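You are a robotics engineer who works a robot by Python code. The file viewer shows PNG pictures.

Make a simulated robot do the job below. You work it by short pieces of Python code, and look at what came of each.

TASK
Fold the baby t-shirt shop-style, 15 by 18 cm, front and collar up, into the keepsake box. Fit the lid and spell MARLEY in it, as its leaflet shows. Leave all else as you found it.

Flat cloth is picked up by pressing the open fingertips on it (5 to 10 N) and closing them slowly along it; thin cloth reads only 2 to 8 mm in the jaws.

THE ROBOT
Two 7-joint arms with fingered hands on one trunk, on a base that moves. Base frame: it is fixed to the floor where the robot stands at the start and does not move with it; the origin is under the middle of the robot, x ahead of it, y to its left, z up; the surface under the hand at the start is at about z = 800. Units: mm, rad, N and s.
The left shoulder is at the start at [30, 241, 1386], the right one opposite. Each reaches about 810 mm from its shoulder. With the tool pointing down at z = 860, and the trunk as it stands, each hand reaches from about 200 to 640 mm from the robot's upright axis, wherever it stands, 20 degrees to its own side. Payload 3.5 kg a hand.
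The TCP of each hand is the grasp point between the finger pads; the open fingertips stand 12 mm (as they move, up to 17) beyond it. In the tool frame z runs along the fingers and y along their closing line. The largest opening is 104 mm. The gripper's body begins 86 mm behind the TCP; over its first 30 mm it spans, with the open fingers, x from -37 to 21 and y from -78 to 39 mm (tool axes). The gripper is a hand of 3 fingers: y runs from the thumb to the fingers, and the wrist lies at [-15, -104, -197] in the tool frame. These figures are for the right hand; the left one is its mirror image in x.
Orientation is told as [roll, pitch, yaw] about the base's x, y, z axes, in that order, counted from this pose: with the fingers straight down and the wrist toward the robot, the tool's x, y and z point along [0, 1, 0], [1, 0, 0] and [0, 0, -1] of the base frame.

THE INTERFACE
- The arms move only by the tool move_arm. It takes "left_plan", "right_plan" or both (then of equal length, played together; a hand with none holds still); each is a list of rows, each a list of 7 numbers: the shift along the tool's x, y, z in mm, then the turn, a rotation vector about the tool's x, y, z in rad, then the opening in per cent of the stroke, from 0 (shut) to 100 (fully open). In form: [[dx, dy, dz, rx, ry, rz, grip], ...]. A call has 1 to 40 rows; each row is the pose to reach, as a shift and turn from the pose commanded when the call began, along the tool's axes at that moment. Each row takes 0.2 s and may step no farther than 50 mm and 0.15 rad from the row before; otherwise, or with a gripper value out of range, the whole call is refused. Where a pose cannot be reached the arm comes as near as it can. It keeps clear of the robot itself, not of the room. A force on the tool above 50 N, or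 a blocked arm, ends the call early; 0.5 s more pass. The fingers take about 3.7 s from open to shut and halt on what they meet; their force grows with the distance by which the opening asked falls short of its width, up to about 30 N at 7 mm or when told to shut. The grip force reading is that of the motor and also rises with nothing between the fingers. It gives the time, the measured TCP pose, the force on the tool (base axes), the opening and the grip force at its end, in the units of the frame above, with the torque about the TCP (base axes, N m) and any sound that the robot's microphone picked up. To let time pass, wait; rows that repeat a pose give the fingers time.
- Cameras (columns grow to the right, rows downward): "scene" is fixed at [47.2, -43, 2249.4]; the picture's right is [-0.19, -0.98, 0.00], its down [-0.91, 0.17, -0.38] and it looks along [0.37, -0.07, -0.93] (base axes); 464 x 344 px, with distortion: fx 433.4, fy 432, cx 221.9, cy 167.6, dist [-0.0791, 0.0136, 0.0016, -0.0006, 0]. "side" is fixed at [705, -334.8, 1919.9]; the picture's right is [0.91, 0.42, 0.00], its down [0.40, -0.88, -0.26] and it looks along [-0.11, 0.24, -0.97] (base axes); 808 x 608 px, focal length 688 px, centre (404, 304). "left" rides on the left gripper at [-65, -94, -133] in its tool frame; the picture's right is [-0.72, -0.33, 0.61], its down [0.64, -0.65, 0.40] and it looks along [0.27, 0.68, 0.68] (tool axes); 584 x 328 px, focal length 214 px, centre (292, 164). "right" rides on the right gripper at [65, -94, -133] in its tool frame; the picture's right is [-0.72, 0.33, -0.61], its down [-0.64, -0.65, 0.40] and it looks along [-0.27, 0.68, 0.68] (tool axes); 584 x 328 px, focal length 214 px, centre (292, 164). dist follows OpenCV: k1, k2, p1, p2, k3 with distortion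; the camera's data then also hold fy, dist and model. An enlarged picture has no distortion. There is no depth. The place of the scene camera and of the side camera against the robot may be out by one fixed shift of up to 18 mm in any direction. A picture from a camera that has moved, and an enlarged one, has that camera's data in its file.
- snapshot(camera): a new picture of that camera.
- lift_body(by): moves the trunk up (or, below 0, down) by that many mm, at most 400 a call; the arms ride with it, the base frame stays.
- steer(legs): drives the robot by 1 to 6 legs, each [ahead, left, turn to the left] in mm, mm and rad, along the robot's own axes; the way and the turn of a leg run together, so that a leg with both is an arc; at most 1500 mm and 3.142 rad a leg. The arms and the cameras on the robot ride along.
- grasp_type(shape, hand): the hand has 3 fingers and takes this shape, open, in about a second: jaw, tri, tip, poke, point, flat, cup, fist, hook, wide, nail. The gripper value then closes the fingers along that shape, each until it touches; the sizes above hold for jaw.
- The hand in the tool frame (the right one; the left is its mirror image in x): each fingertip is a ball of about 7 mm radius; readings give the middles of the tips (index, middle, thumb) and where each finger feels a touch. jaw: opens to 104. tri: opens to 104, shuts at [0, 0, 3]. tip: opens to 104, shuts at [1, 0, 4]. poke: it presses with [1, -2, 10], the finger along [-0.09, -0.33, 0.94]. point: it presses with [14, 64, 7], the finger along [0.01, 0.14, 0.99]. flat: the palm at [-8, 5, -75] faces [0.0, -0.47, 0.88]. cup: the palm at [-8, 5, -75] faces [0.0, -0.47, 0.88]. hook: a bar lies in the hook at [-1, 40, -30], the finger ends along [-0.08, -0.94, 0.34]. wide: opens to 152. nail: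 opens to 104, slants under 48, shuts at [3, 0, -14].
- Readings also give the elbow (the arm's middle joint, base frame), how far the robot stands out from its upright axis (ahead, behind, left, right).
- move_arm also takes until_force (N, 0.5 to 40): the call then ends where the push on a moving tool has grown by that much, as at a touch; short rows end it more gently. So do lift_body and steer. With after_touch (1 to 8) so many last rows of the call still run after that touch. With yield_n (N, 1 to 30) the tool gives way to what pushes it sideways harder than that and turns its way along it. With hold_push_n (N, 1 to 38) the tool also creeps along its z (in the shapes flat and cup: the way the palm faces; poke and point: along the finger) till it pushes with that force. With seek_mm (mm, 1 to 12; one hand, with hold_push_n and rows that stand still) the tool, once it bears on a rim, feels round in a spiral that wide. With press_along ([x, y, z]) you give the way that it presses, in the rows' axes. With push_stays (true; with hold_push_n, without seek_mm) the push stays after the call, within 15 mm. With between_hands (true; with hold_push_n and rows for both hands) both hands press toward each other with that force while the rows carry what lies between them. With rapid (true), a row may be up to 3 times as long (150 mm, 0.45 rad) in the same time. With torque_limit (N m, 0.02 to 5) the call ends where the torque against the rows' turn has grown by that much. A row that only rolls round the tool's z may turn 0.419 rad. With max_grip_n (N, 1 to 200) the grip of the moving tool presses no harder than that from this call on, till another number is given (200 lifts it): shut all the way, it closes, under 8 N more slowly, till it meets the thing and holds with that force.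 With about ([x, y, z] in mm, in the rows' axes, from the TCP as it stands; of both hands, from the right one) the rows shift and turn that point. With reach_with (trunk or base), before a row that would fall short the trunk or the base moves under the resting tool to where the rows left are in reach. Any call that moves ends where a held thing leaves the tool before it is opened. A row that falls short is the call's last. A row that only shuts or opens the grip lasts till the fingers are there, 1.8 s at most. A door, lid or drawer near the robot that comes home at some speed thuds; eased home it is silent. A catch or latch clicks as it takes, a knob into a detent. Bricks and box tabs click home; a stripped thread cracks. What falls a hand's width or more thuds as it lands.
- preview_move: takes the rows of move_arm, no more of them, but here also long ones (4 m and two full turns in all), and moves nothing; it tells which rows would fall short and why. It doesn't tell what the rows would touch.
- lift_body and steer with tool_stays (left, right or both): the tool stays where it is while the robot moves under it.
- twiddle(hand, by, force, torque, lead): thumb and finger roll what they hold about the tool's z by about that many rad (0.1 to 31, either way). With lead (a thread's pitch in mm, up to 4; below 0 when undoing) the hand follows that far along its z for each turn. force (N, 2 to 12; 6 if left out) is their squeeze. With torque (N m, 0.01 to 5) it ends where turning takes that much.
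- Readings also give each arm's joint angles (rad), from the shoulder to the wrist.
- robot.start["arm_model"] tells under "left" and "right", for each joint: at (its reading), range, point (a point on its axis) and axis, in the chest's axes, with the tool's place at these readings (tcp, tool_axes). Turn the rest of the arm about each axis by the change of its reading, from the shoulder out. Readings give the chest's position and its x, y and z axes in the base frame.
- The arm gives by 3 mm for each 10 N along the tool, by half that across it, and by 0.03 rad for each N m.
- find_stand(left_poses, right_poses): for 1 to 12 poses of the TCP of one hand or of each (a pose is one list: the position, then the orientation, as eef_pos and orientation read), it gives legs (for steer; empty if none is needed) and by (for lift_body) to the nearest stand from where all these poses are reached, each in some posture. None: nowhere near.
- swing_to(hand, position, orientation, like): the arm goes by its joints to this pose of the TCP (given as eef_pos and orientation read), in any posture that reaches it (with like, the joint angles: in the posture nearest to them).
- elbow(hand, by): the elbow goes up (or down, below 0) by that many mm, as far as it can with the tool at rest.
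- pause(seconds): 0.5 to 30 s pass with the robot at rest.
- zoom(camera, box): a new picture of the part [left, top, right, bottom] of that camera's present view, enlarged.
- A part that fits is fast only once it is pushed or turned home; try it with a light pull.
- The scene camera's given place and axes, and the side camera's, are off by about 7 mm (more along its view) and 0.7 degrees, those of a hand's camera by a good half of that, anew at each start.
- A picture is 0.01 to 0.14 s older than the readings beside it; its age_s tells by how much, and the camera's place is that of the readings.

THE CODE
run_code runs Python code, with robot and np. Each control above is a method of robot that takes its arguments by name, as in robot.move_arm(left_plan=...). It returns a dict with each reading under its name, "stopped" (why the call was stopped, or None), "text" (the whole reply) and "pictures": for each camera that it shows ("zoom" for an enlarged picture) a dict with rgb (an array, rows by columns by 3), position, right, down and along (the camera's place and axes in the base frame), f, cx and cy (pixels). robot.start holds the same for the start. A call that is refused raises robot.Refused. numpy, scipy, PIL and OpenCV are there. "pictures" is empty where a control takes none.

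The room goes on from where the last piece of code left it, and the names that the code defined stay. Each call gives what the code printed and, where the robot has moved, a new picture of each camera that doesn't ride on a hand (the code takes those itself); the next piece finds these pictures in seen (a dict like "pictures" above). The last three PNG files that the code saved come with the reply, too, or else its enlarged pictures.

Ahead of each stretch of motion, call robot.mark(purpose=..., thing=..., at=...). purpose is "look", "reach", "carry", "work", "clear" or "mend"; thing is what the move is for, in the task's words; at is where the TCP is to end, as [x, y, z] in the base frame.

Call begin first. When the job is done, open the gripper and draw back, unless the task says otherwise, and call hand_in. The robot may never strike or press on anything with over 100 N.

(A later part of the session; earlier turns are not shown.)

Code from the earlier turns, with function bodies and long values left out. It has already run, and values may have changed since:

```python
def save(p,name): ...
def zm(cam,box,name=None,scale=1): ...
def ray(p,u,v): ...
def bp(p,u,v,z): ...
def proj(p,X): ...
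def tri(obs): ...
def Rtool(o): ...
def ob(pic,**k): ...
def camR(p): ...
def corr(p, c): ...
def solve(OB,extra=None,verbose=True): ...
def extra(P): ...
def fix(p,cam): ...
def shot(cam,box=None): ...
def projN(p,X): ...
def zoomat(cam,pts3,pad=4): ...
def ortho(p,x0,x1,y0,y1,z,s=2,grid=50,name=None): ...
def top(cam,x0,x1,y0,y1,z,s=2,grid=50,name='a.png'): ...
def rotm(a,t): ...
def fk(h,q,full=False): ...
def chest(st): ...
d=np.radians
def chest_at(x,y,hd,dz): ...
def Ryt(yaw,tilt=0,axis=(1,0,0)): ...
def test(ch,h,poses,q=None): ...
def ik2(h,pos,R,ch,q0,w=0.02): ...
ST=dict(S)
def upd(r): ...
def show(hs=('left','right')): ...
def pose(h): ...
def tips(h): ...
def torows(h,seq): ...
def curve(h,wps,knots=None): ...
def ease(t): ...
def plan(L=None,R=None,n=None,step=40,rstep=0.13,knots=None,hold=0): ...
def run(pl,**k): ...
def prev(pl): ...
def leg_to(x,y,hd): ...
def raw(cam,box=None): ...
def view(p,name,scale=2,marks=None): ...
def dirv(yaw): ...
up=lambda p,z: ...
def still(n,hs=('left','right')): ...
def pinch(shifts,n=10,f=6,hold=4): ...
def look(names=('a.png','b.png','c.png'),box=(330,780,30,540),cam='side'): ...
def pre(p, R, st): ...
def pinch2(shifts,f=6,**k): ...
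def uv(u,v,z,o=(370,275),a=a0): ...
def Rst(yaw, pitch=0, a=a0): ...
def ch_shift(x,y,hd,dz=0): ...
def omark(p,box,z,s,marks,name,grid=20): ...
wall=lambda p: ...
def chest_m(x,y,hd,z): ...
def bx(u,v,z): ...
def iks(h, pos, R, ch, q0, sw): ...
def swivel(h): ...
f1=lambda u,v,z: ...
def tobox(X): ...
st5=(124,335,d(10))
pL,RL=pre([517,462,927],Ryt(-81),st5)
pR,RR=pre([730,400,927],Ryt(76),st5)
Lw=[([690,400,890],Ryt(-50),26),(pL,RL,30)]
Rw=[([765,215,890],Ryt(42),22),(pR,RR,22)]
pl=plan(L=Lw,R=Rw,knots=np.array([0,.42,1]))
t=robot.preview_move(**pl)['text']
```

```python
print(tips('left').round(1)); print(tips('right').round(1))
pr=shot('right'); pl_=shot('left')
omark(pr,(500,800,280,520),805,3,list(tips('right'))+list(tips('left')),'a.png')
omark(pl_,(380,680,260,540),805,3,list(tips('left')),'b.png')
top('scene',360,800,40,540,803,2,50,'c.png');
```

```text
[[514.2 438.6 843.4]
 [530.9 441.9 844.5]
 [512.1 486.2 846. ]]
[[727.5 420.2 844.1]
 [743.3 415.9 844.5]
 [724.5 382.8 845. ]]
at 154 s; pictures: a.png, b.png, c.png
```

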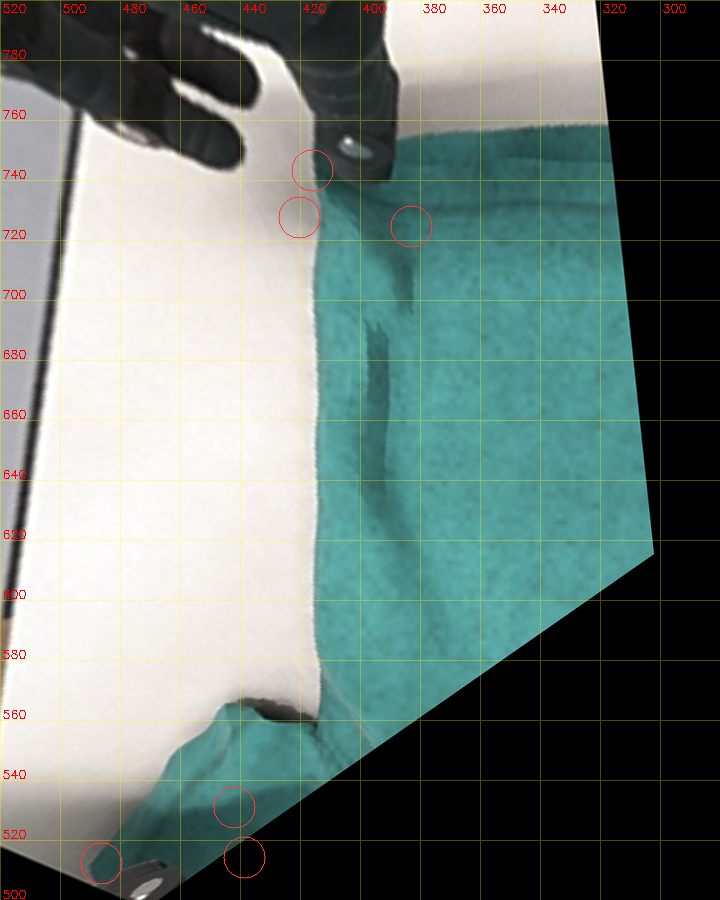

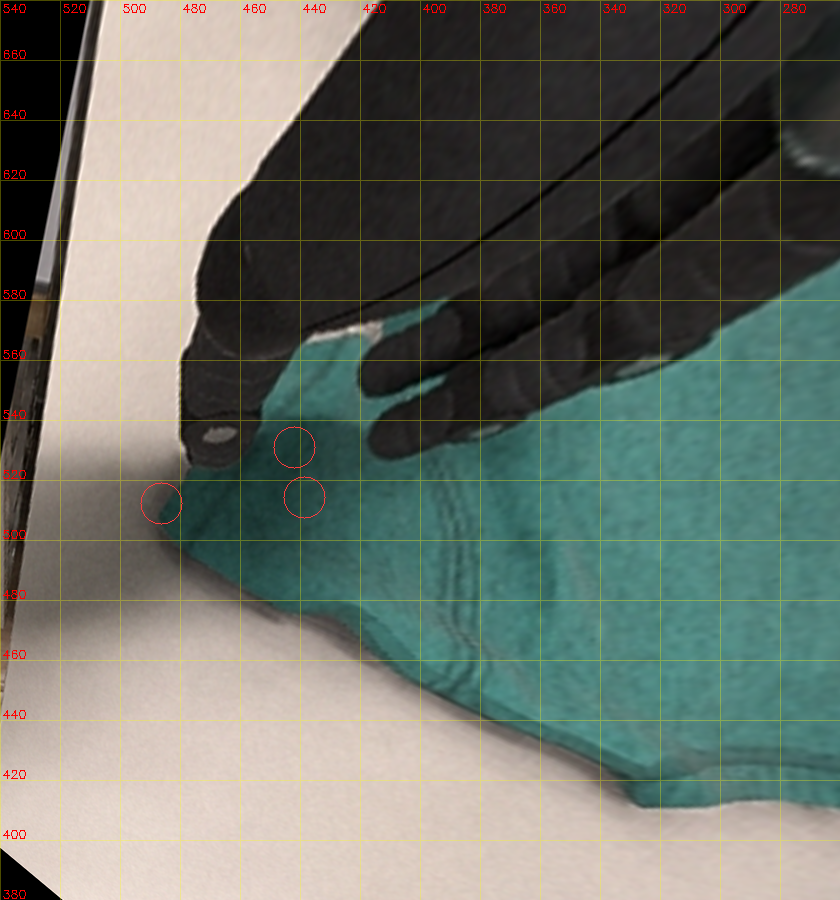

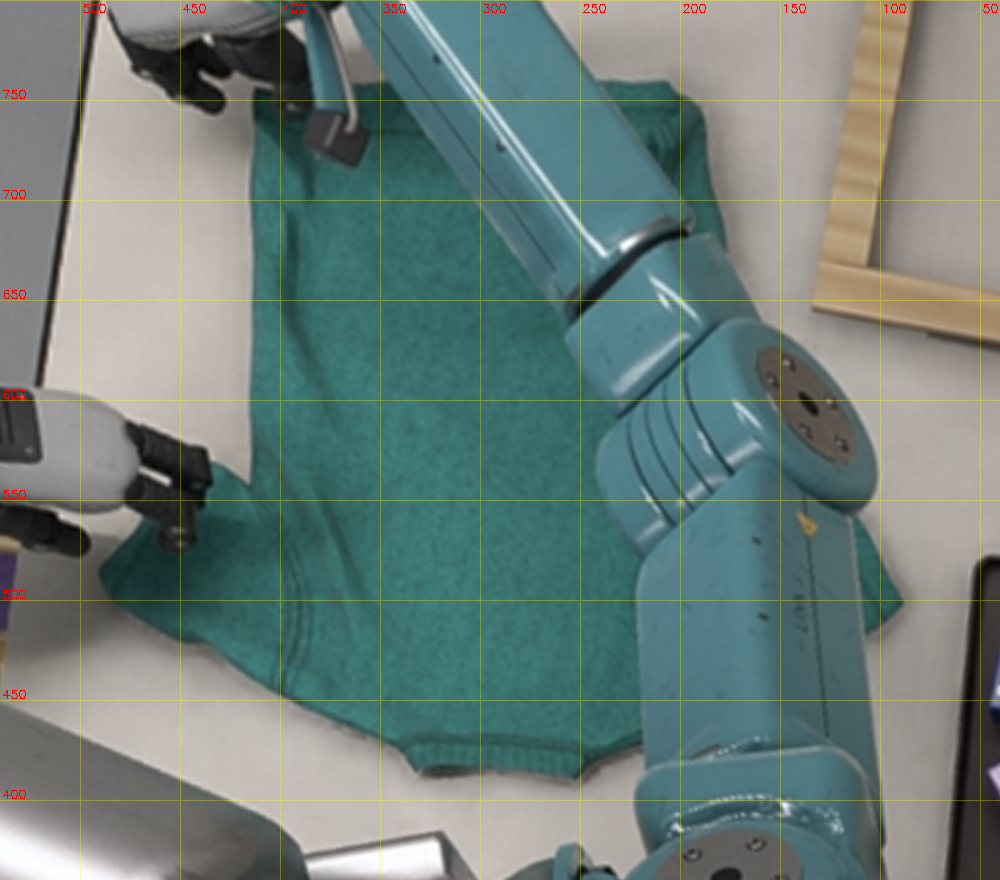

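```python
pL,RL=pose('left'); pR,RR=pose('right')
robot.mark(purpose='reach',thing='baby t-shirt',at=[float(pL[0]),float(pL[1]),813])
r=run(plan(L=[(np.array([516,463,818.]),Ryt(-81),30)],R=[(np.array([728,402,818.]),Ryt(76),22)],n=3))
r=run(still(4),hold_push_n=6.5); show()
r=pinch2({'left':14,'right':-10},f=7); show()
look(cam='side',box=(360,800,40,540))
```

```text
t 155.5 stopped None base [121.4, 333.1, 0.176] chest [174.6, 343.7, 1180.2]
  left pos [515.9, 462.3, 812.9] ori [  0.2  -0.2 -80.9] F [0.3, -1.6, 5.5] gap 32.0 gf 0.1 
     tips [[-6.1, 22.5, 3.3], [10.5, 22.2, 3.5], [-0.3, -23.8, 2.5]] elb [299.0, 742.0, 964.0] q [0.76, 0.52, -0.88, 1.84, 1.2, -1.28, -0.67]
  right pos [727.7, 402.2, 812.8] ori [-0.2  0.3 75.9] F [0.0, -1.4, 7.2] gap 23.5 gf 0.2 
     tips [[6.2, 18.3, 4.2], [-10.2, 18.0, 3.9], [-0.5, -20.9, 2.9]] elb [482.0, 147.0, 1003.0] q [1.03, 0.08, -0.63, 0.95, 0.95, -1.2, -0.76]
t 158.1 stopped None base [121.4, 333.1, 0.176] chest [174.4, 343.9, 1180.0]
  left pos [517.0, 448.2, 812.1] ori [  0.   -0.4 -80.9] F [-0.5, -1.3, 8.0] gap 6.0 gf 30.1 
     tips [[-4.7, 10.4, 3.6], [11.0, 6.7, 2.3], [-1.8, -1.9, -1.1]] elb [305.0, 733.0, 961.0] q [0.77, 0.48, -0.9, 1.82, 1.18, -1.28, -0.65]
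  right pos [724.6, 394.0, 811.2] ori [-0.1 -0.5 76. ] F [-1.6, 1.1, 6.6] gap 4.5 gf 30.9 
     tips [[4.8, 8.1, 3.6], [-12.5, 6.4, 1.8], [0.1, -2.6, -0.1]] elb [478.0, 137.0, 996.0] q [1.0, 0.11, -0.62, 1.0, 0.96, -1.2, -0.76]
at 159 s; pictures: scene, side, a.png, b.png, c.png
```

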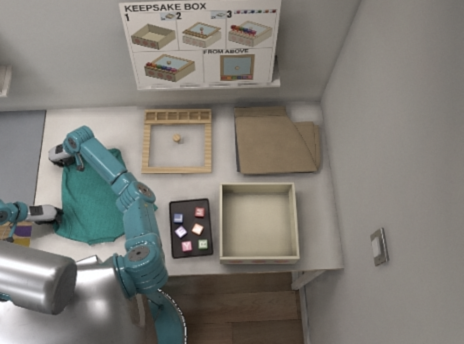

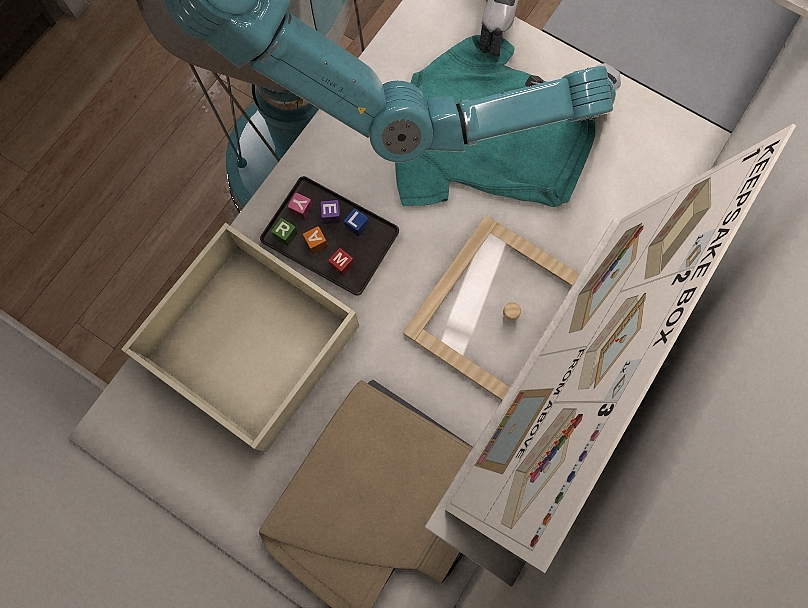

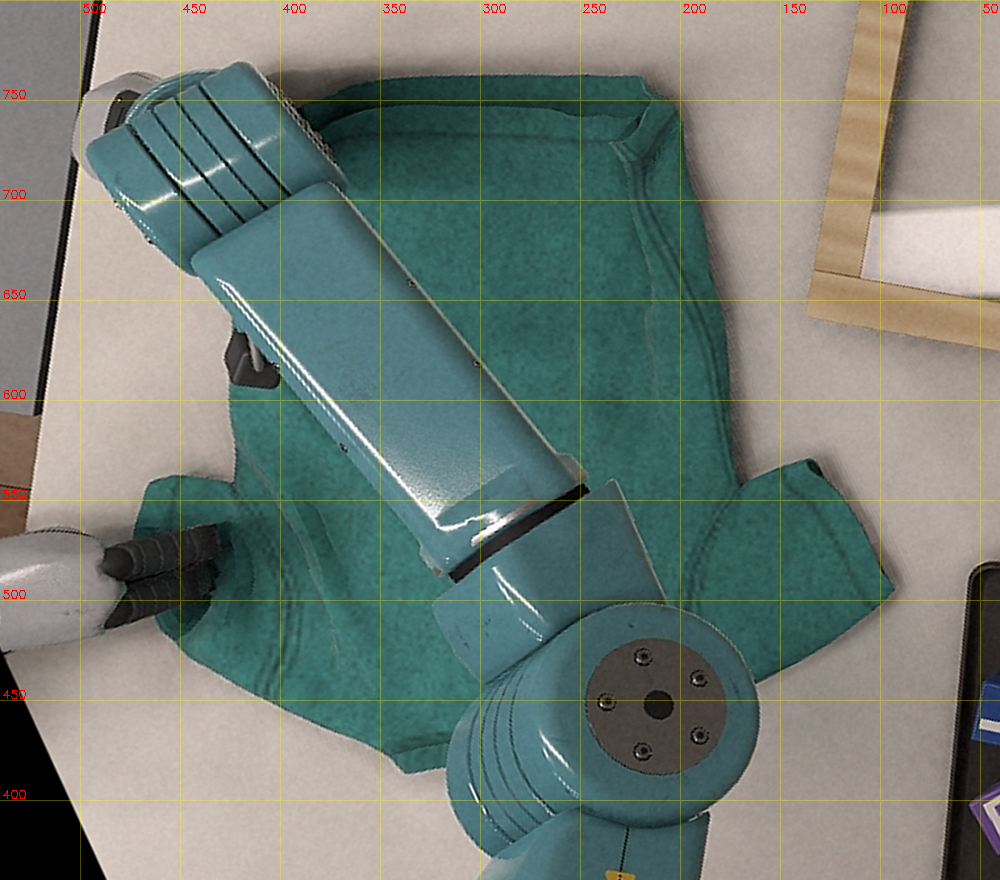

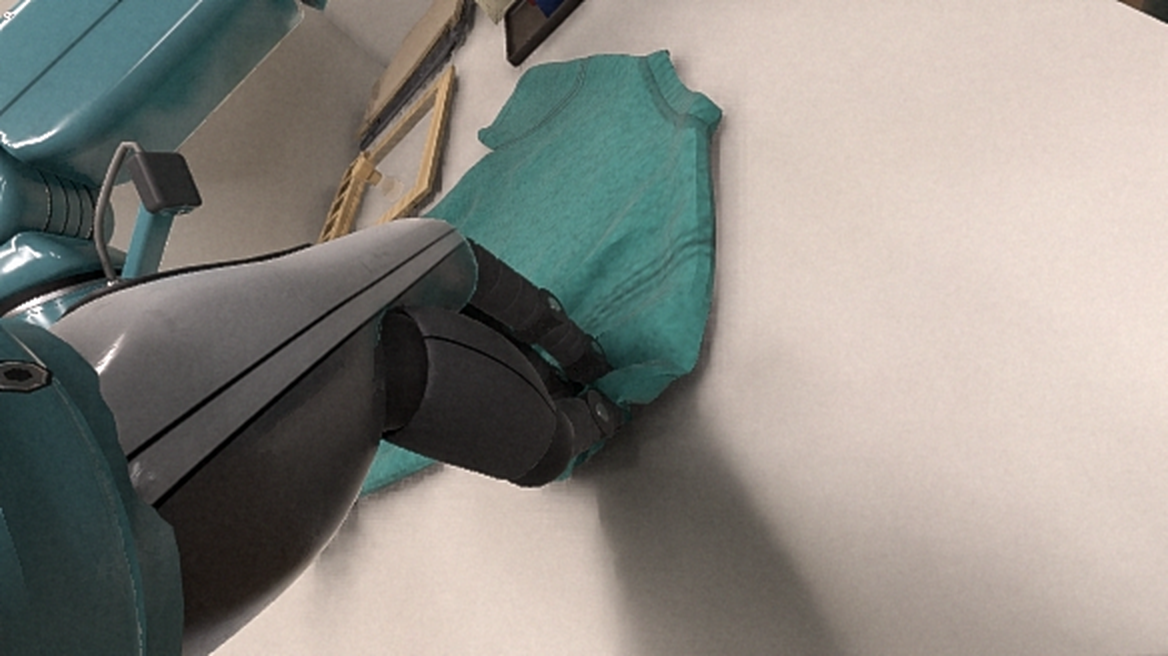

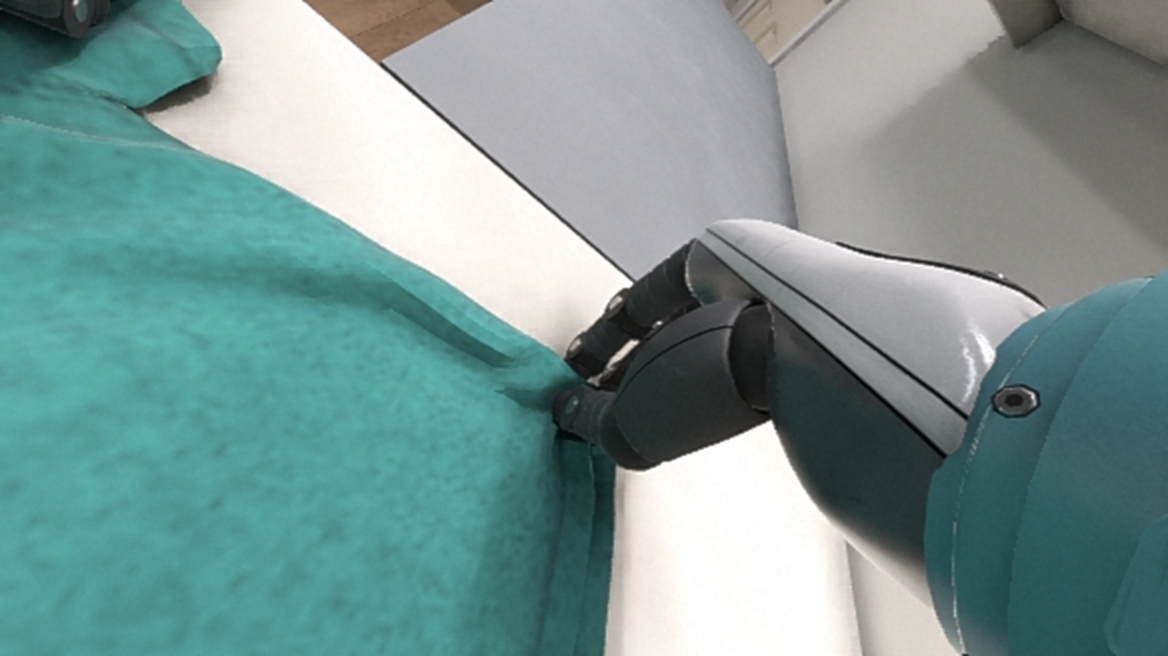

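```python
Lw=[(np.array([517,428,848.]),Ryt(-81,3),0),(np.array([517,372,880.]),Ryt(-81,9),0),(np.array([517,322,862.]),Ryt(-81,15),0),(np.array([517,296,834.]),Ryt(-81,18),0)]
Rw=[(np.array([725,389,828.]),Ryt(76,8),0),(np.array([725,373,840.]),Ryt(76,18),0),(np.array([725,357,838.]),Ryt(76,28),0),(np.array([725,345,831.]),Ryt(76,36),0)]
pl=plan(L=Lw,R=Rw,n=11); prev(pl)
robot.mark(purpose='work',thing='baby t-shirt',at=[517,296,830])
r=run(pl); show()
look(cam='side',box=(360,800,40,540))
```

```text
{'left_plan': 11, 'right_plan': 11} every row is in reach
left fingertips at the last pose, as now bent (base frame): [[512.0, 287.0, 822.0], [530.0, 293.0, 826.0], [516.0, 297.0, 830.0]]
right fingertips at the last pose, as now bent (base frame): [[722.0, 352.0, 830.0], [740.0, 346.0, 827.0], [726.0, 341.0, 826.0]]
t 161.9 stopped None base [121.4, 333.2, 0.176] chest [175.5, 344.0, 1180.5]
  left pos [517.3, 297.0, 829.8] ori [  3.   18.  -80.7] F [-0.1, -0.9, 0.9] gap 3.0 gf 29.9 
     tips [[-6.5, 9.9, 4.5], [11.8, 4.7, 2.1], [-1.6, -1.3, 0.0]] elb [399.0, 585.0, 1001.0] q [1.06, -0.05, -1.27, 1.53, 0.9, -1.48, -0.22]
  right pos [726.0, 343.2, 827.3] ori [ 10.  -34.2  72.9] F [1.2, 0.6, 0.6] gap 3.5 gf 29.0 
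     tips [[6.3, 7.7, 2.7], [-12.5, 6.4, 1.8], [-0.3, -2.2, 0.3]] elb [443.0, 89.0, 957.0] q [0.79, 0.21, -0.22, 0.96, 1.53, -1.21, -1.3]
at 162 s; pictures: scene, side, a.png, b.png, c.png
```

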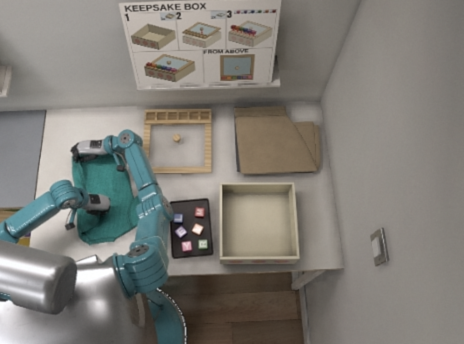

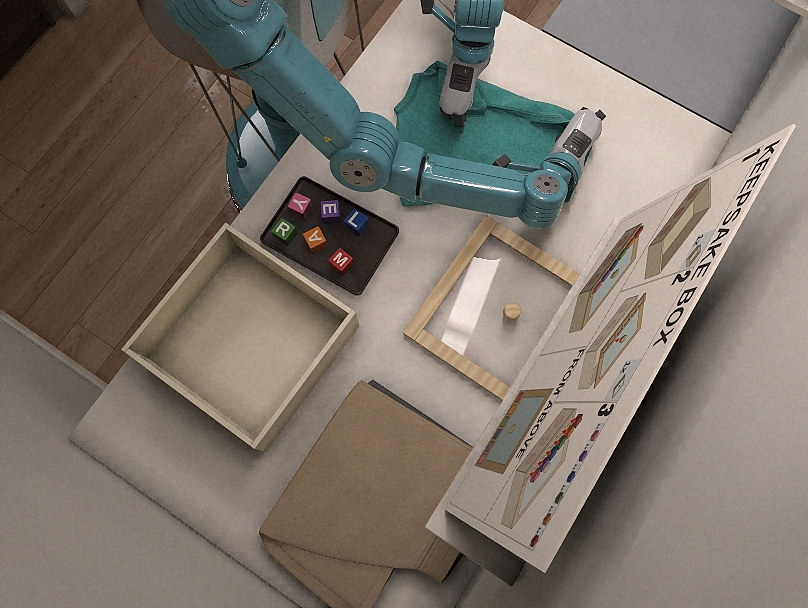

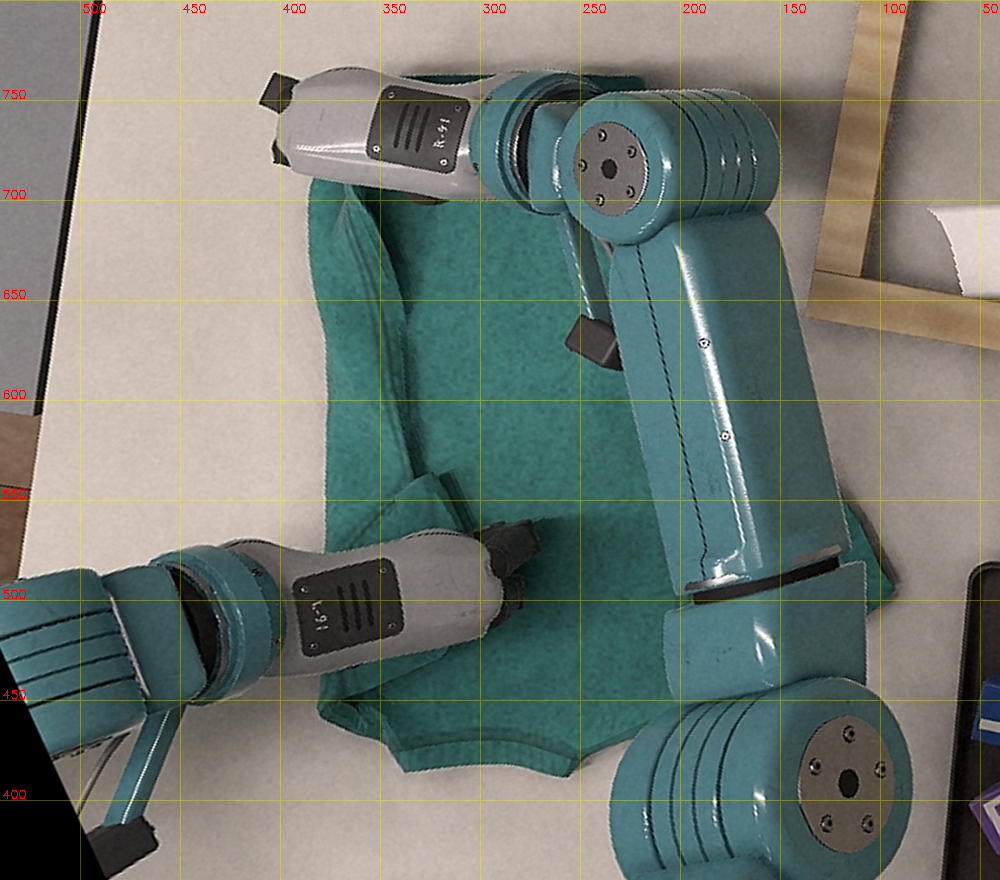

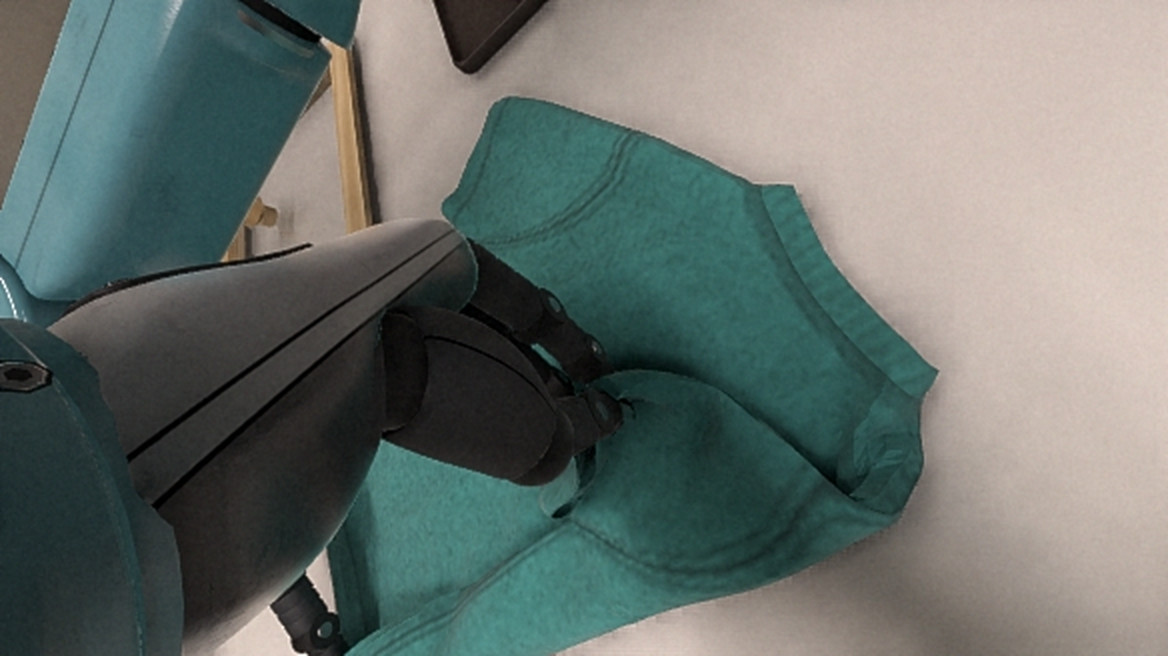

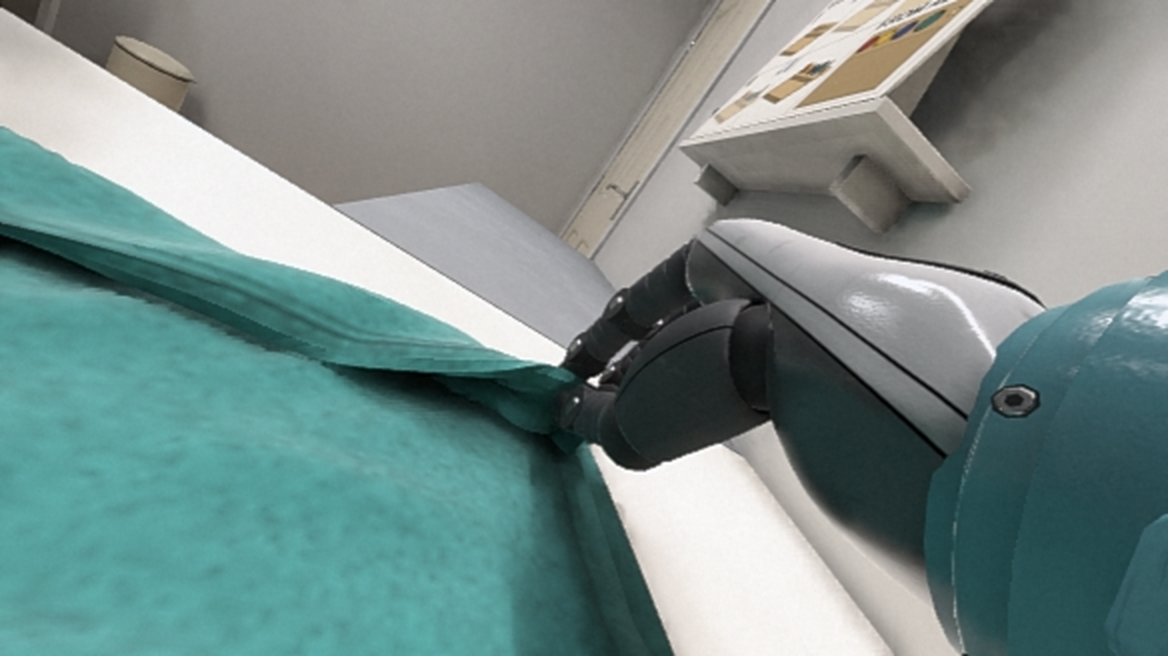

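```python
pl=plan(L=[(np.array([517,288,828.]),Ryt(-81,18),0)],R=[(np.array([727,317,826.]),Ryt(76,36),0)],n=4)
robot.mark(purpose='work',thing='baby t-shirt',at=[727,317,826])
r=run(pl); show()
top('side',360,800,140,440,808,2.4,20,'a.png'); top('scene',360,800,140,440,808,2.4,20,'b.png'); view(shot('right'),'c.png',2)
```

```text
t 163.2 stopped None base [121.4, 333.2, 0.176] chest [175.4, 343.9, 1180.6]
  left pos [517.2, 287.5, 828.2] ori [  3.   17.9 -80.6] F [-0.1, -0.2, 0.5] gap 2.2 gf 29.9 
     tips [[-6.5, 9.9, 4.5], [11.8, 4.7, 2.1], [-1.6, -1.3, 0.0]] elb [413.0, 585.0, 1022.0] q [1.16, -0.05, -1.38, 1.5, 0.99, -1.39, -0.15]
  right pos [726.6, 316.8, 825.6] ori [ 10.  -34.6  72.8] F [0.7, 0.9, 0.4] gap 3.5 gf 30.1 
     tips [[6.3, 7.7, 2.7], [-12.5, 6.4, 1.8], [-0.3, -2.2, 0.3]] elb [441.0, 75.0, 957.0] q [0.78, 0.25, -0.19, 0.95, 1.57, -1.25, -1.34]
at 165 s; pictures: scene, side, a.png, b.png, c.png
```

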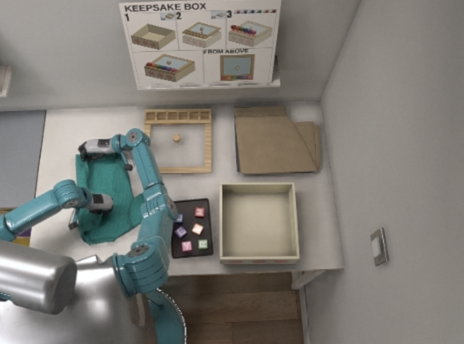

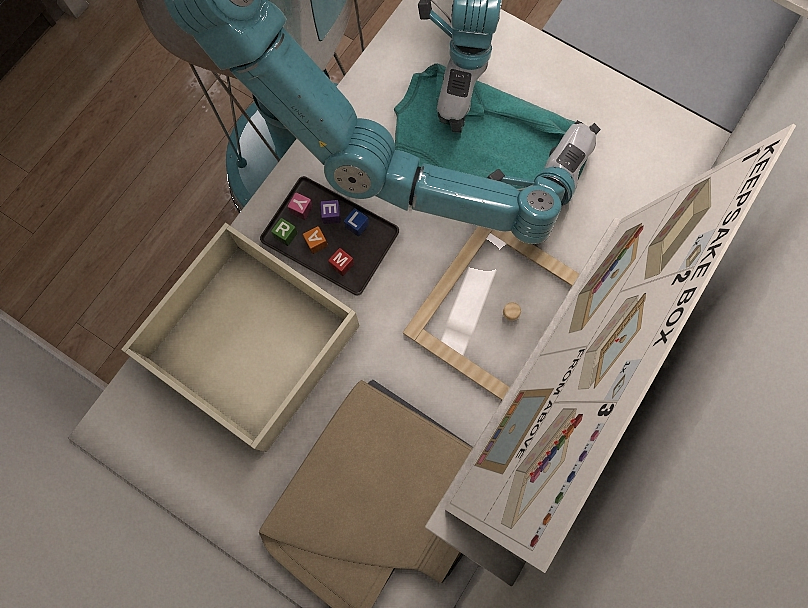

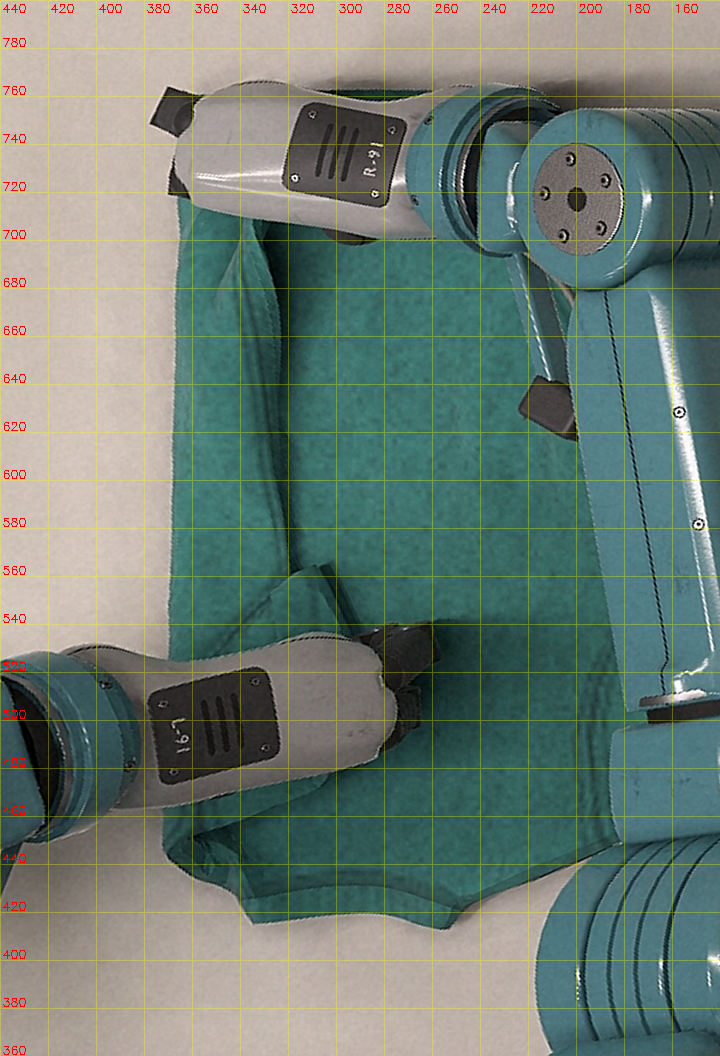

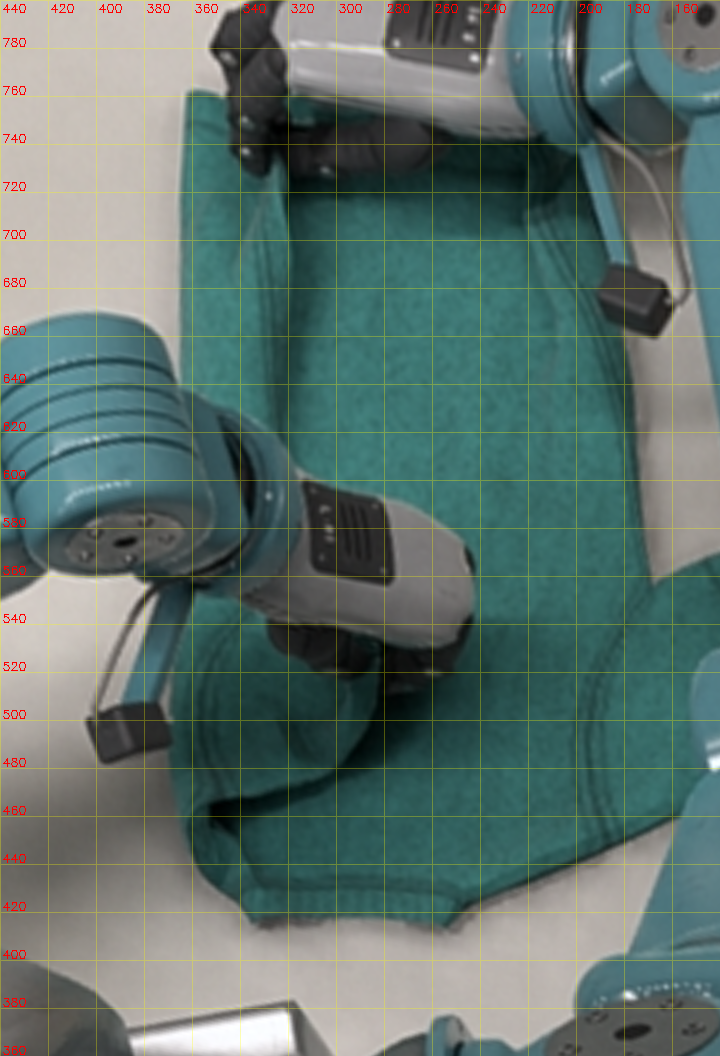

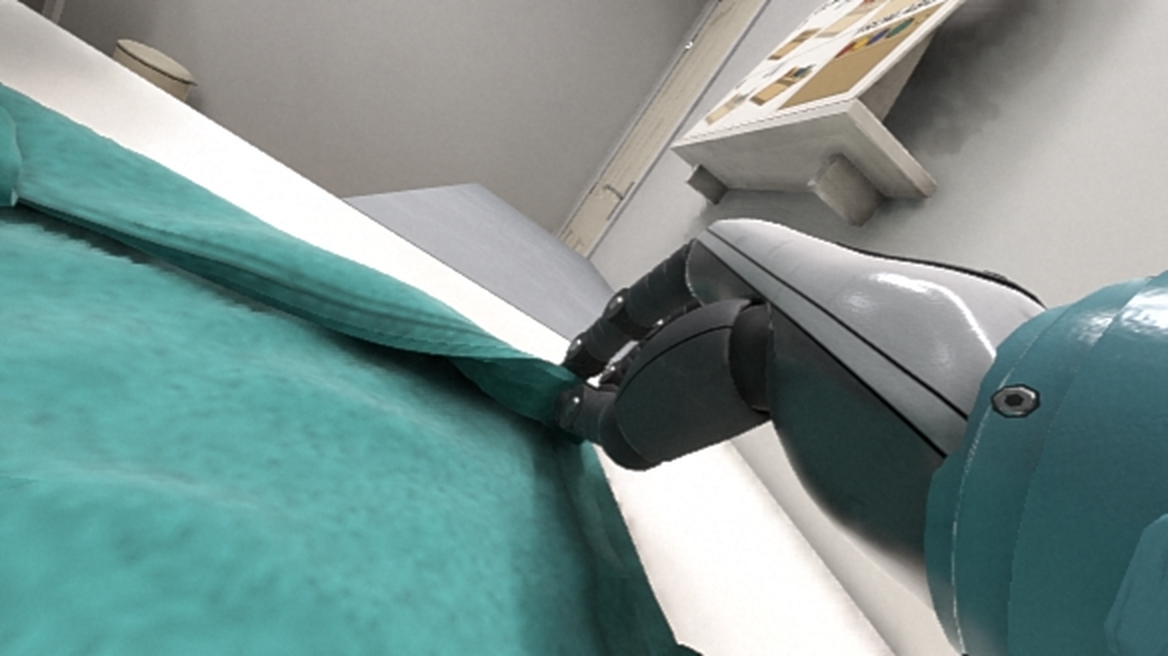

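```python
Lw=[(np.array([517,283,827.]),Ryt(-81,13),18),(np.array([517,262,821.5]),Ryt(-81,3),22),(np.array([517,228,821.5]),Ryt(-81,0),22),(np.array([519,215,850.]),Ryt(-75,0),22)]
Rw=[(np.array([727,313,826.5]),Ryt(76,27),18),(np.array([727,296,823.]),Ryt(76,12),22),(np.array([727,268,821.5]),Ryt(76,4),22),(np.array([722,250,850.]),Ryt(72,4),22)]
pl=plan(L=Lw,R=Rw,n=13); prev(pl)
robot.mark(purpose='work',thing='baby t-shirt',at=[519,215,850])
r=run(pl); show()
top('side',360,800,60,440,808,2.4,20,'a.png'); top('scene',360,800,60,440,808,2.4,20,'b.png'); view(shot('left'),'c.png',2)
```

```text
{'left_plan': 13, 'right_plan': 13} every row is in reach
left fingertips at the last pose, as now bent (base frame): [[515.0, 203.0, 845.0], [532.0, 213.0, 847.0], [517.0, 215.0, 849.0]]
right fingertips at the last pose, as now bent (base frame): [[719.0, 259.0, 847.0], [737.0, 252.0, 848.0], [722.0, 248.0, 850.0]]
t 170.9 stopped None base [121.4, 333.2, 0.176] chest [175.2, 343.8, 1180.8]
  left pos [519.1, 215.4, 849.2] ori [ -0.3   0.2 -74.9] F [0.1, -2.0, 0.1] gap 20.5 gf 0.0 
     tips [[-6.0, 18.3, 4.2], [11.3, 18.3, 4.3], [0.2, -19.0, 3.4]] elb [419.0, 585.0, 1032.0] q [1.2, -0.06, -1.45, 1.52, 1.03, -1.03, 0.04]
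  right pos [722.1, 249.8, 849.3] ori [ 0.9 -4.  71.9] F [0.4, -0.1, -0.1] gap 21.0 gf 0.0 
     tips [[6.0, 18.1, 3.6], [-10.6, 17.8, 3.8], [0.2, -19.3, 3.7]] elb [450.0, 26.0, 981.0] q [0.84, 0.45, -0.42, 1.36, 1.14, -1.35, -0.77]
at 171 s; pictures: scene, side, a.png, b.png, c.png
```

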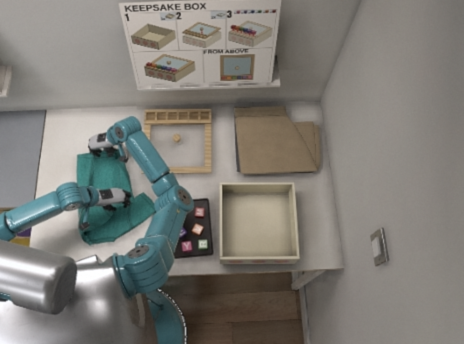

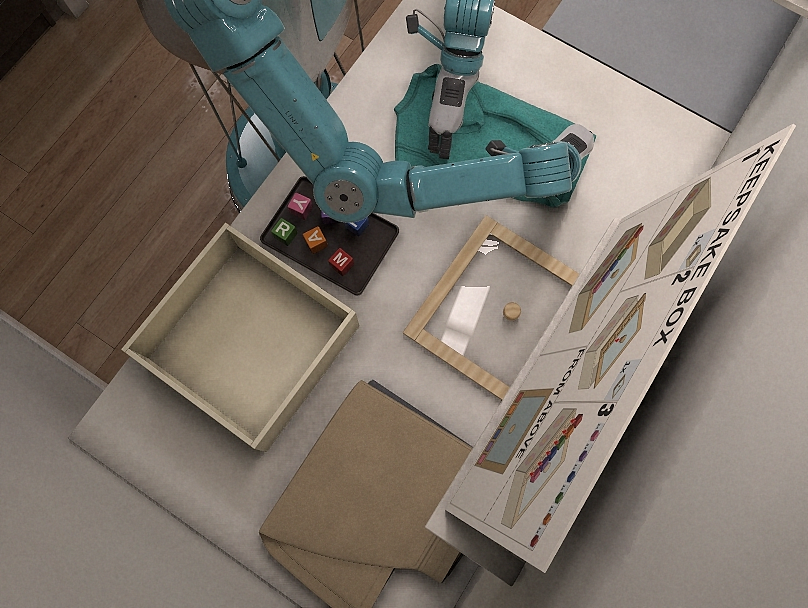

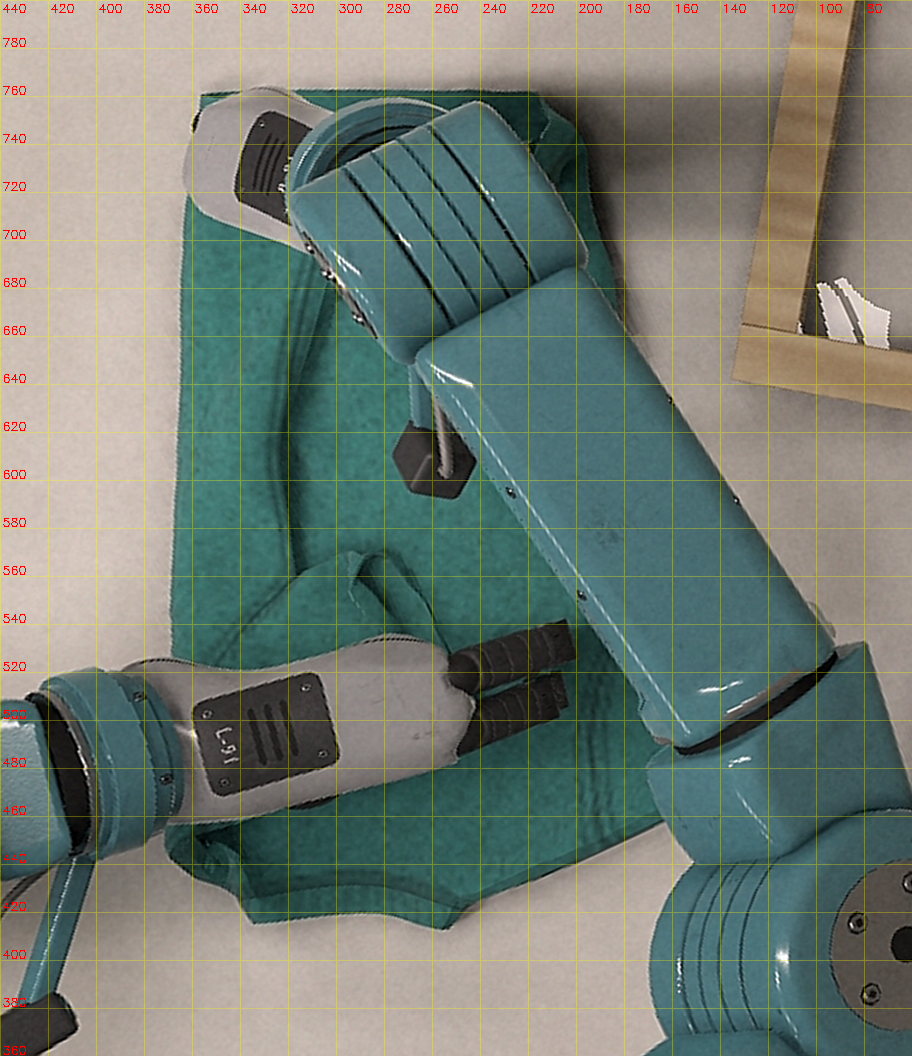

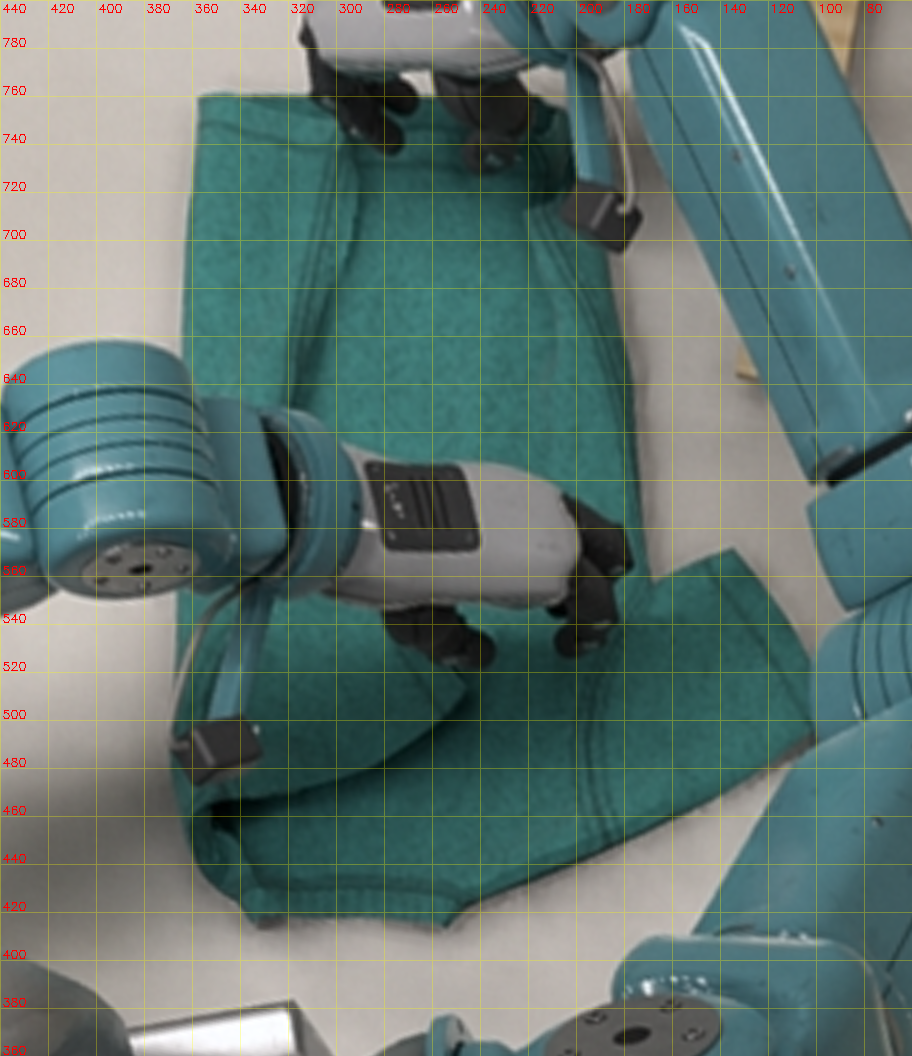

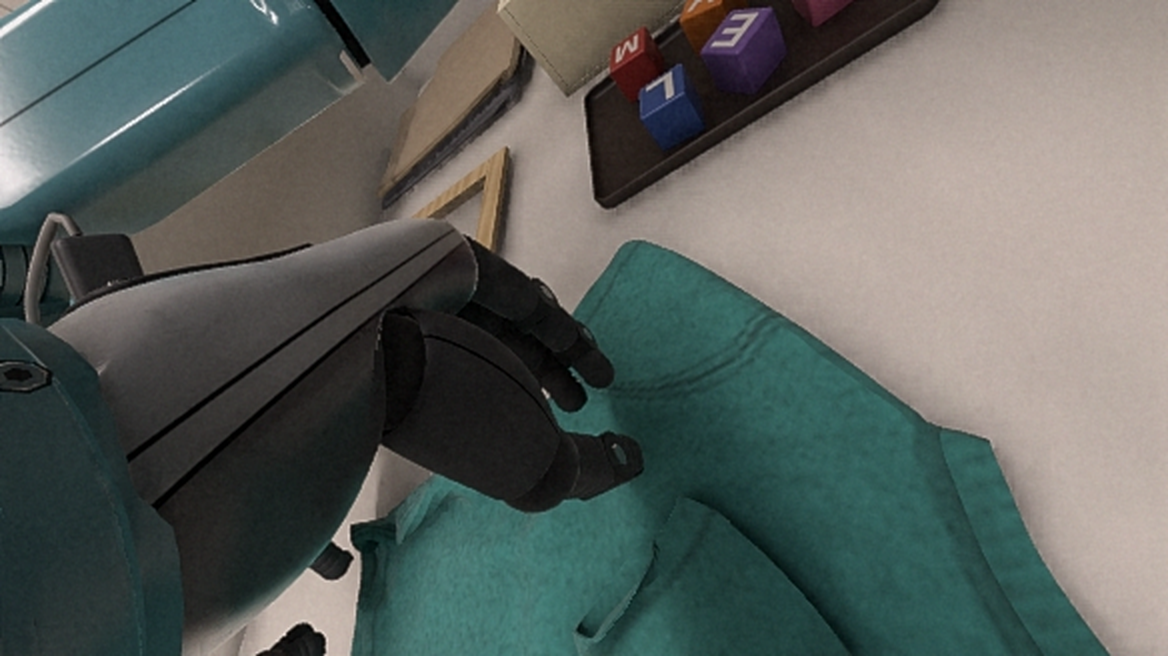

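```python
pr=shot('right'); view(pr,'a.png',2)
p=zoomat('left',[[x,y,805] for x in (620,770) for y in (160,260)]); view(p,'b.png',1)
p=zoomat('scene',[[x,y,805] for x in (600,790) for y in (140,280)]); ortho(p,600,790,140,280,806,5,20,'c.png');
```

```text
at 171 s; pictures: a.png, b.png, c.png
```

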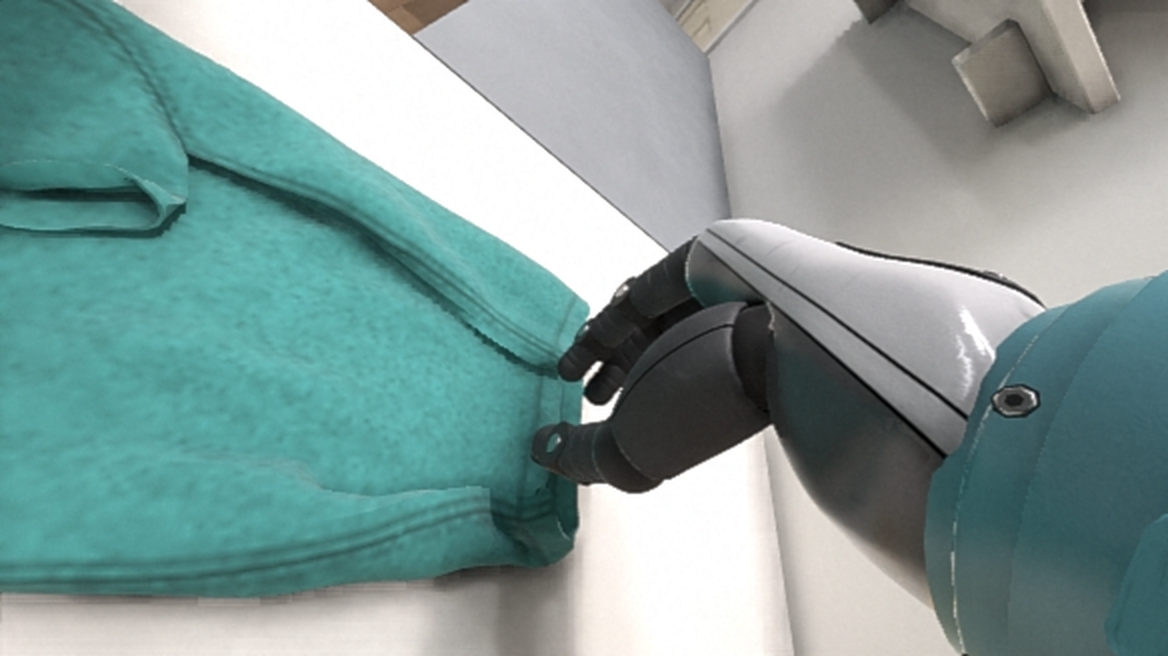

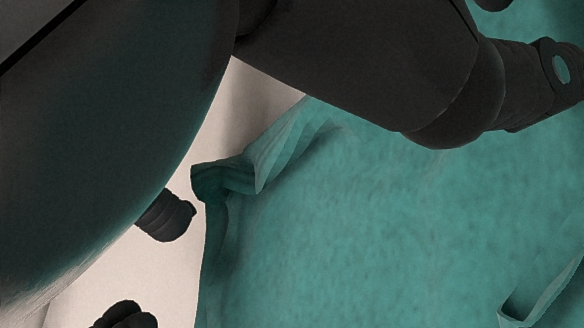

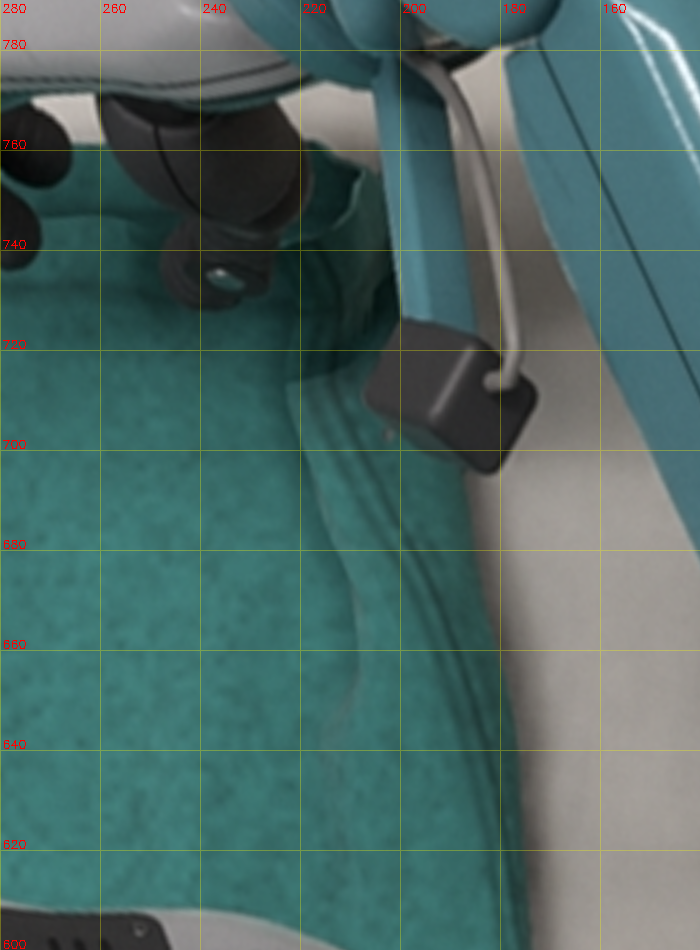

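```python
pl2=zoomat('left',[[x,y,805] for x in (620,770) for y in (160,260)])
X=tri([(pr,490/2,487/2),(pl2,258,193)]); print(X)
print(tri([(pr,575/2,548/2),(pl2,191,166)]))
for uvp in [(490,487),(400,492),(330,492),(0,595),(270,598),(470,572),(540,566)]:
    print(uvp,bp(pr,uvp[0]/2,uvp[1]/2,805).round(),bp(pr,uvp[0]/2,uvp[1]/2,820).round())
pL_=shot('left')
print('sleeve tip',bp(pL_,633/2,240/2,804).round())
ch=chest_m(112,228,d(-4),1180)
test(ch,'left',[(np.array([715,208,818.]),Ryt(-79)),(np.array([715,255,826.]),Ryt(-79,-30))])
test(ch,'right',[(np.array([510,120,813.]),Ryt(81)),(np.array([510,300,826.]),Ryt(81,-18))])
```

```text
(array([708.6, 220.6, 812. ]), [1.663204343490778, 1.6632043434906434])
(array([742.8, 201.7, 827.6]), [0.8033808160042043, 0.8033808160042621])
(490, 487) [713. 224. 805.] [706. 219. 820.]
(400, 492) [677. 214. 805.] [673. 210. 820.]
(330, 492) [654. 209. 805.] [652. 205. 820.]
(0, 595) [596. 173. 805.] [599. 173. 820.]
(270, 598) [649. 178. 805.] [648. 177. 820.]
(470, 572) [711. 192. 805.] [704. 190. 820.]
(540, 566) [742. 198. 805.] [733. 195. 820.]
sleeve tip [504.  89. 804.]
left [715. 208. 818.] err 0 0.00 margin 0.48 q [1.14, 0.08, -0.81, 0.82, 1.18, -1.17, -0.91] elb [ 465.  447. 1029.] wr [ 710.  313. 1015.]
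left [715. 255. 826.] err 0 0.00 margin 0.59 q [0.96, 0.19, -0.42, 0.76, 1.59, -1.23, -1.4] elb [438. 491. 991.] wr [710. 445. 944.]
right [510. 120. 813.] err 0 0.00 margin 0.40 q [0.46, 0.29, -0.44, 1.92, 0.93, -1.61, -0.78] elb [ 275. -100.  906.] wr [ 509.   14. 1010.]
right [510. 300. 826.] err 0 0.00 margin 0.40 q [1.15, -0.01, -1.36, 1.53, 0.96, -1.39, -0.08] elb [ 425.   -5. 1018.] wr [ 509.  261. 1046.]
at 171 s; pictures: 381_zoom.png
```

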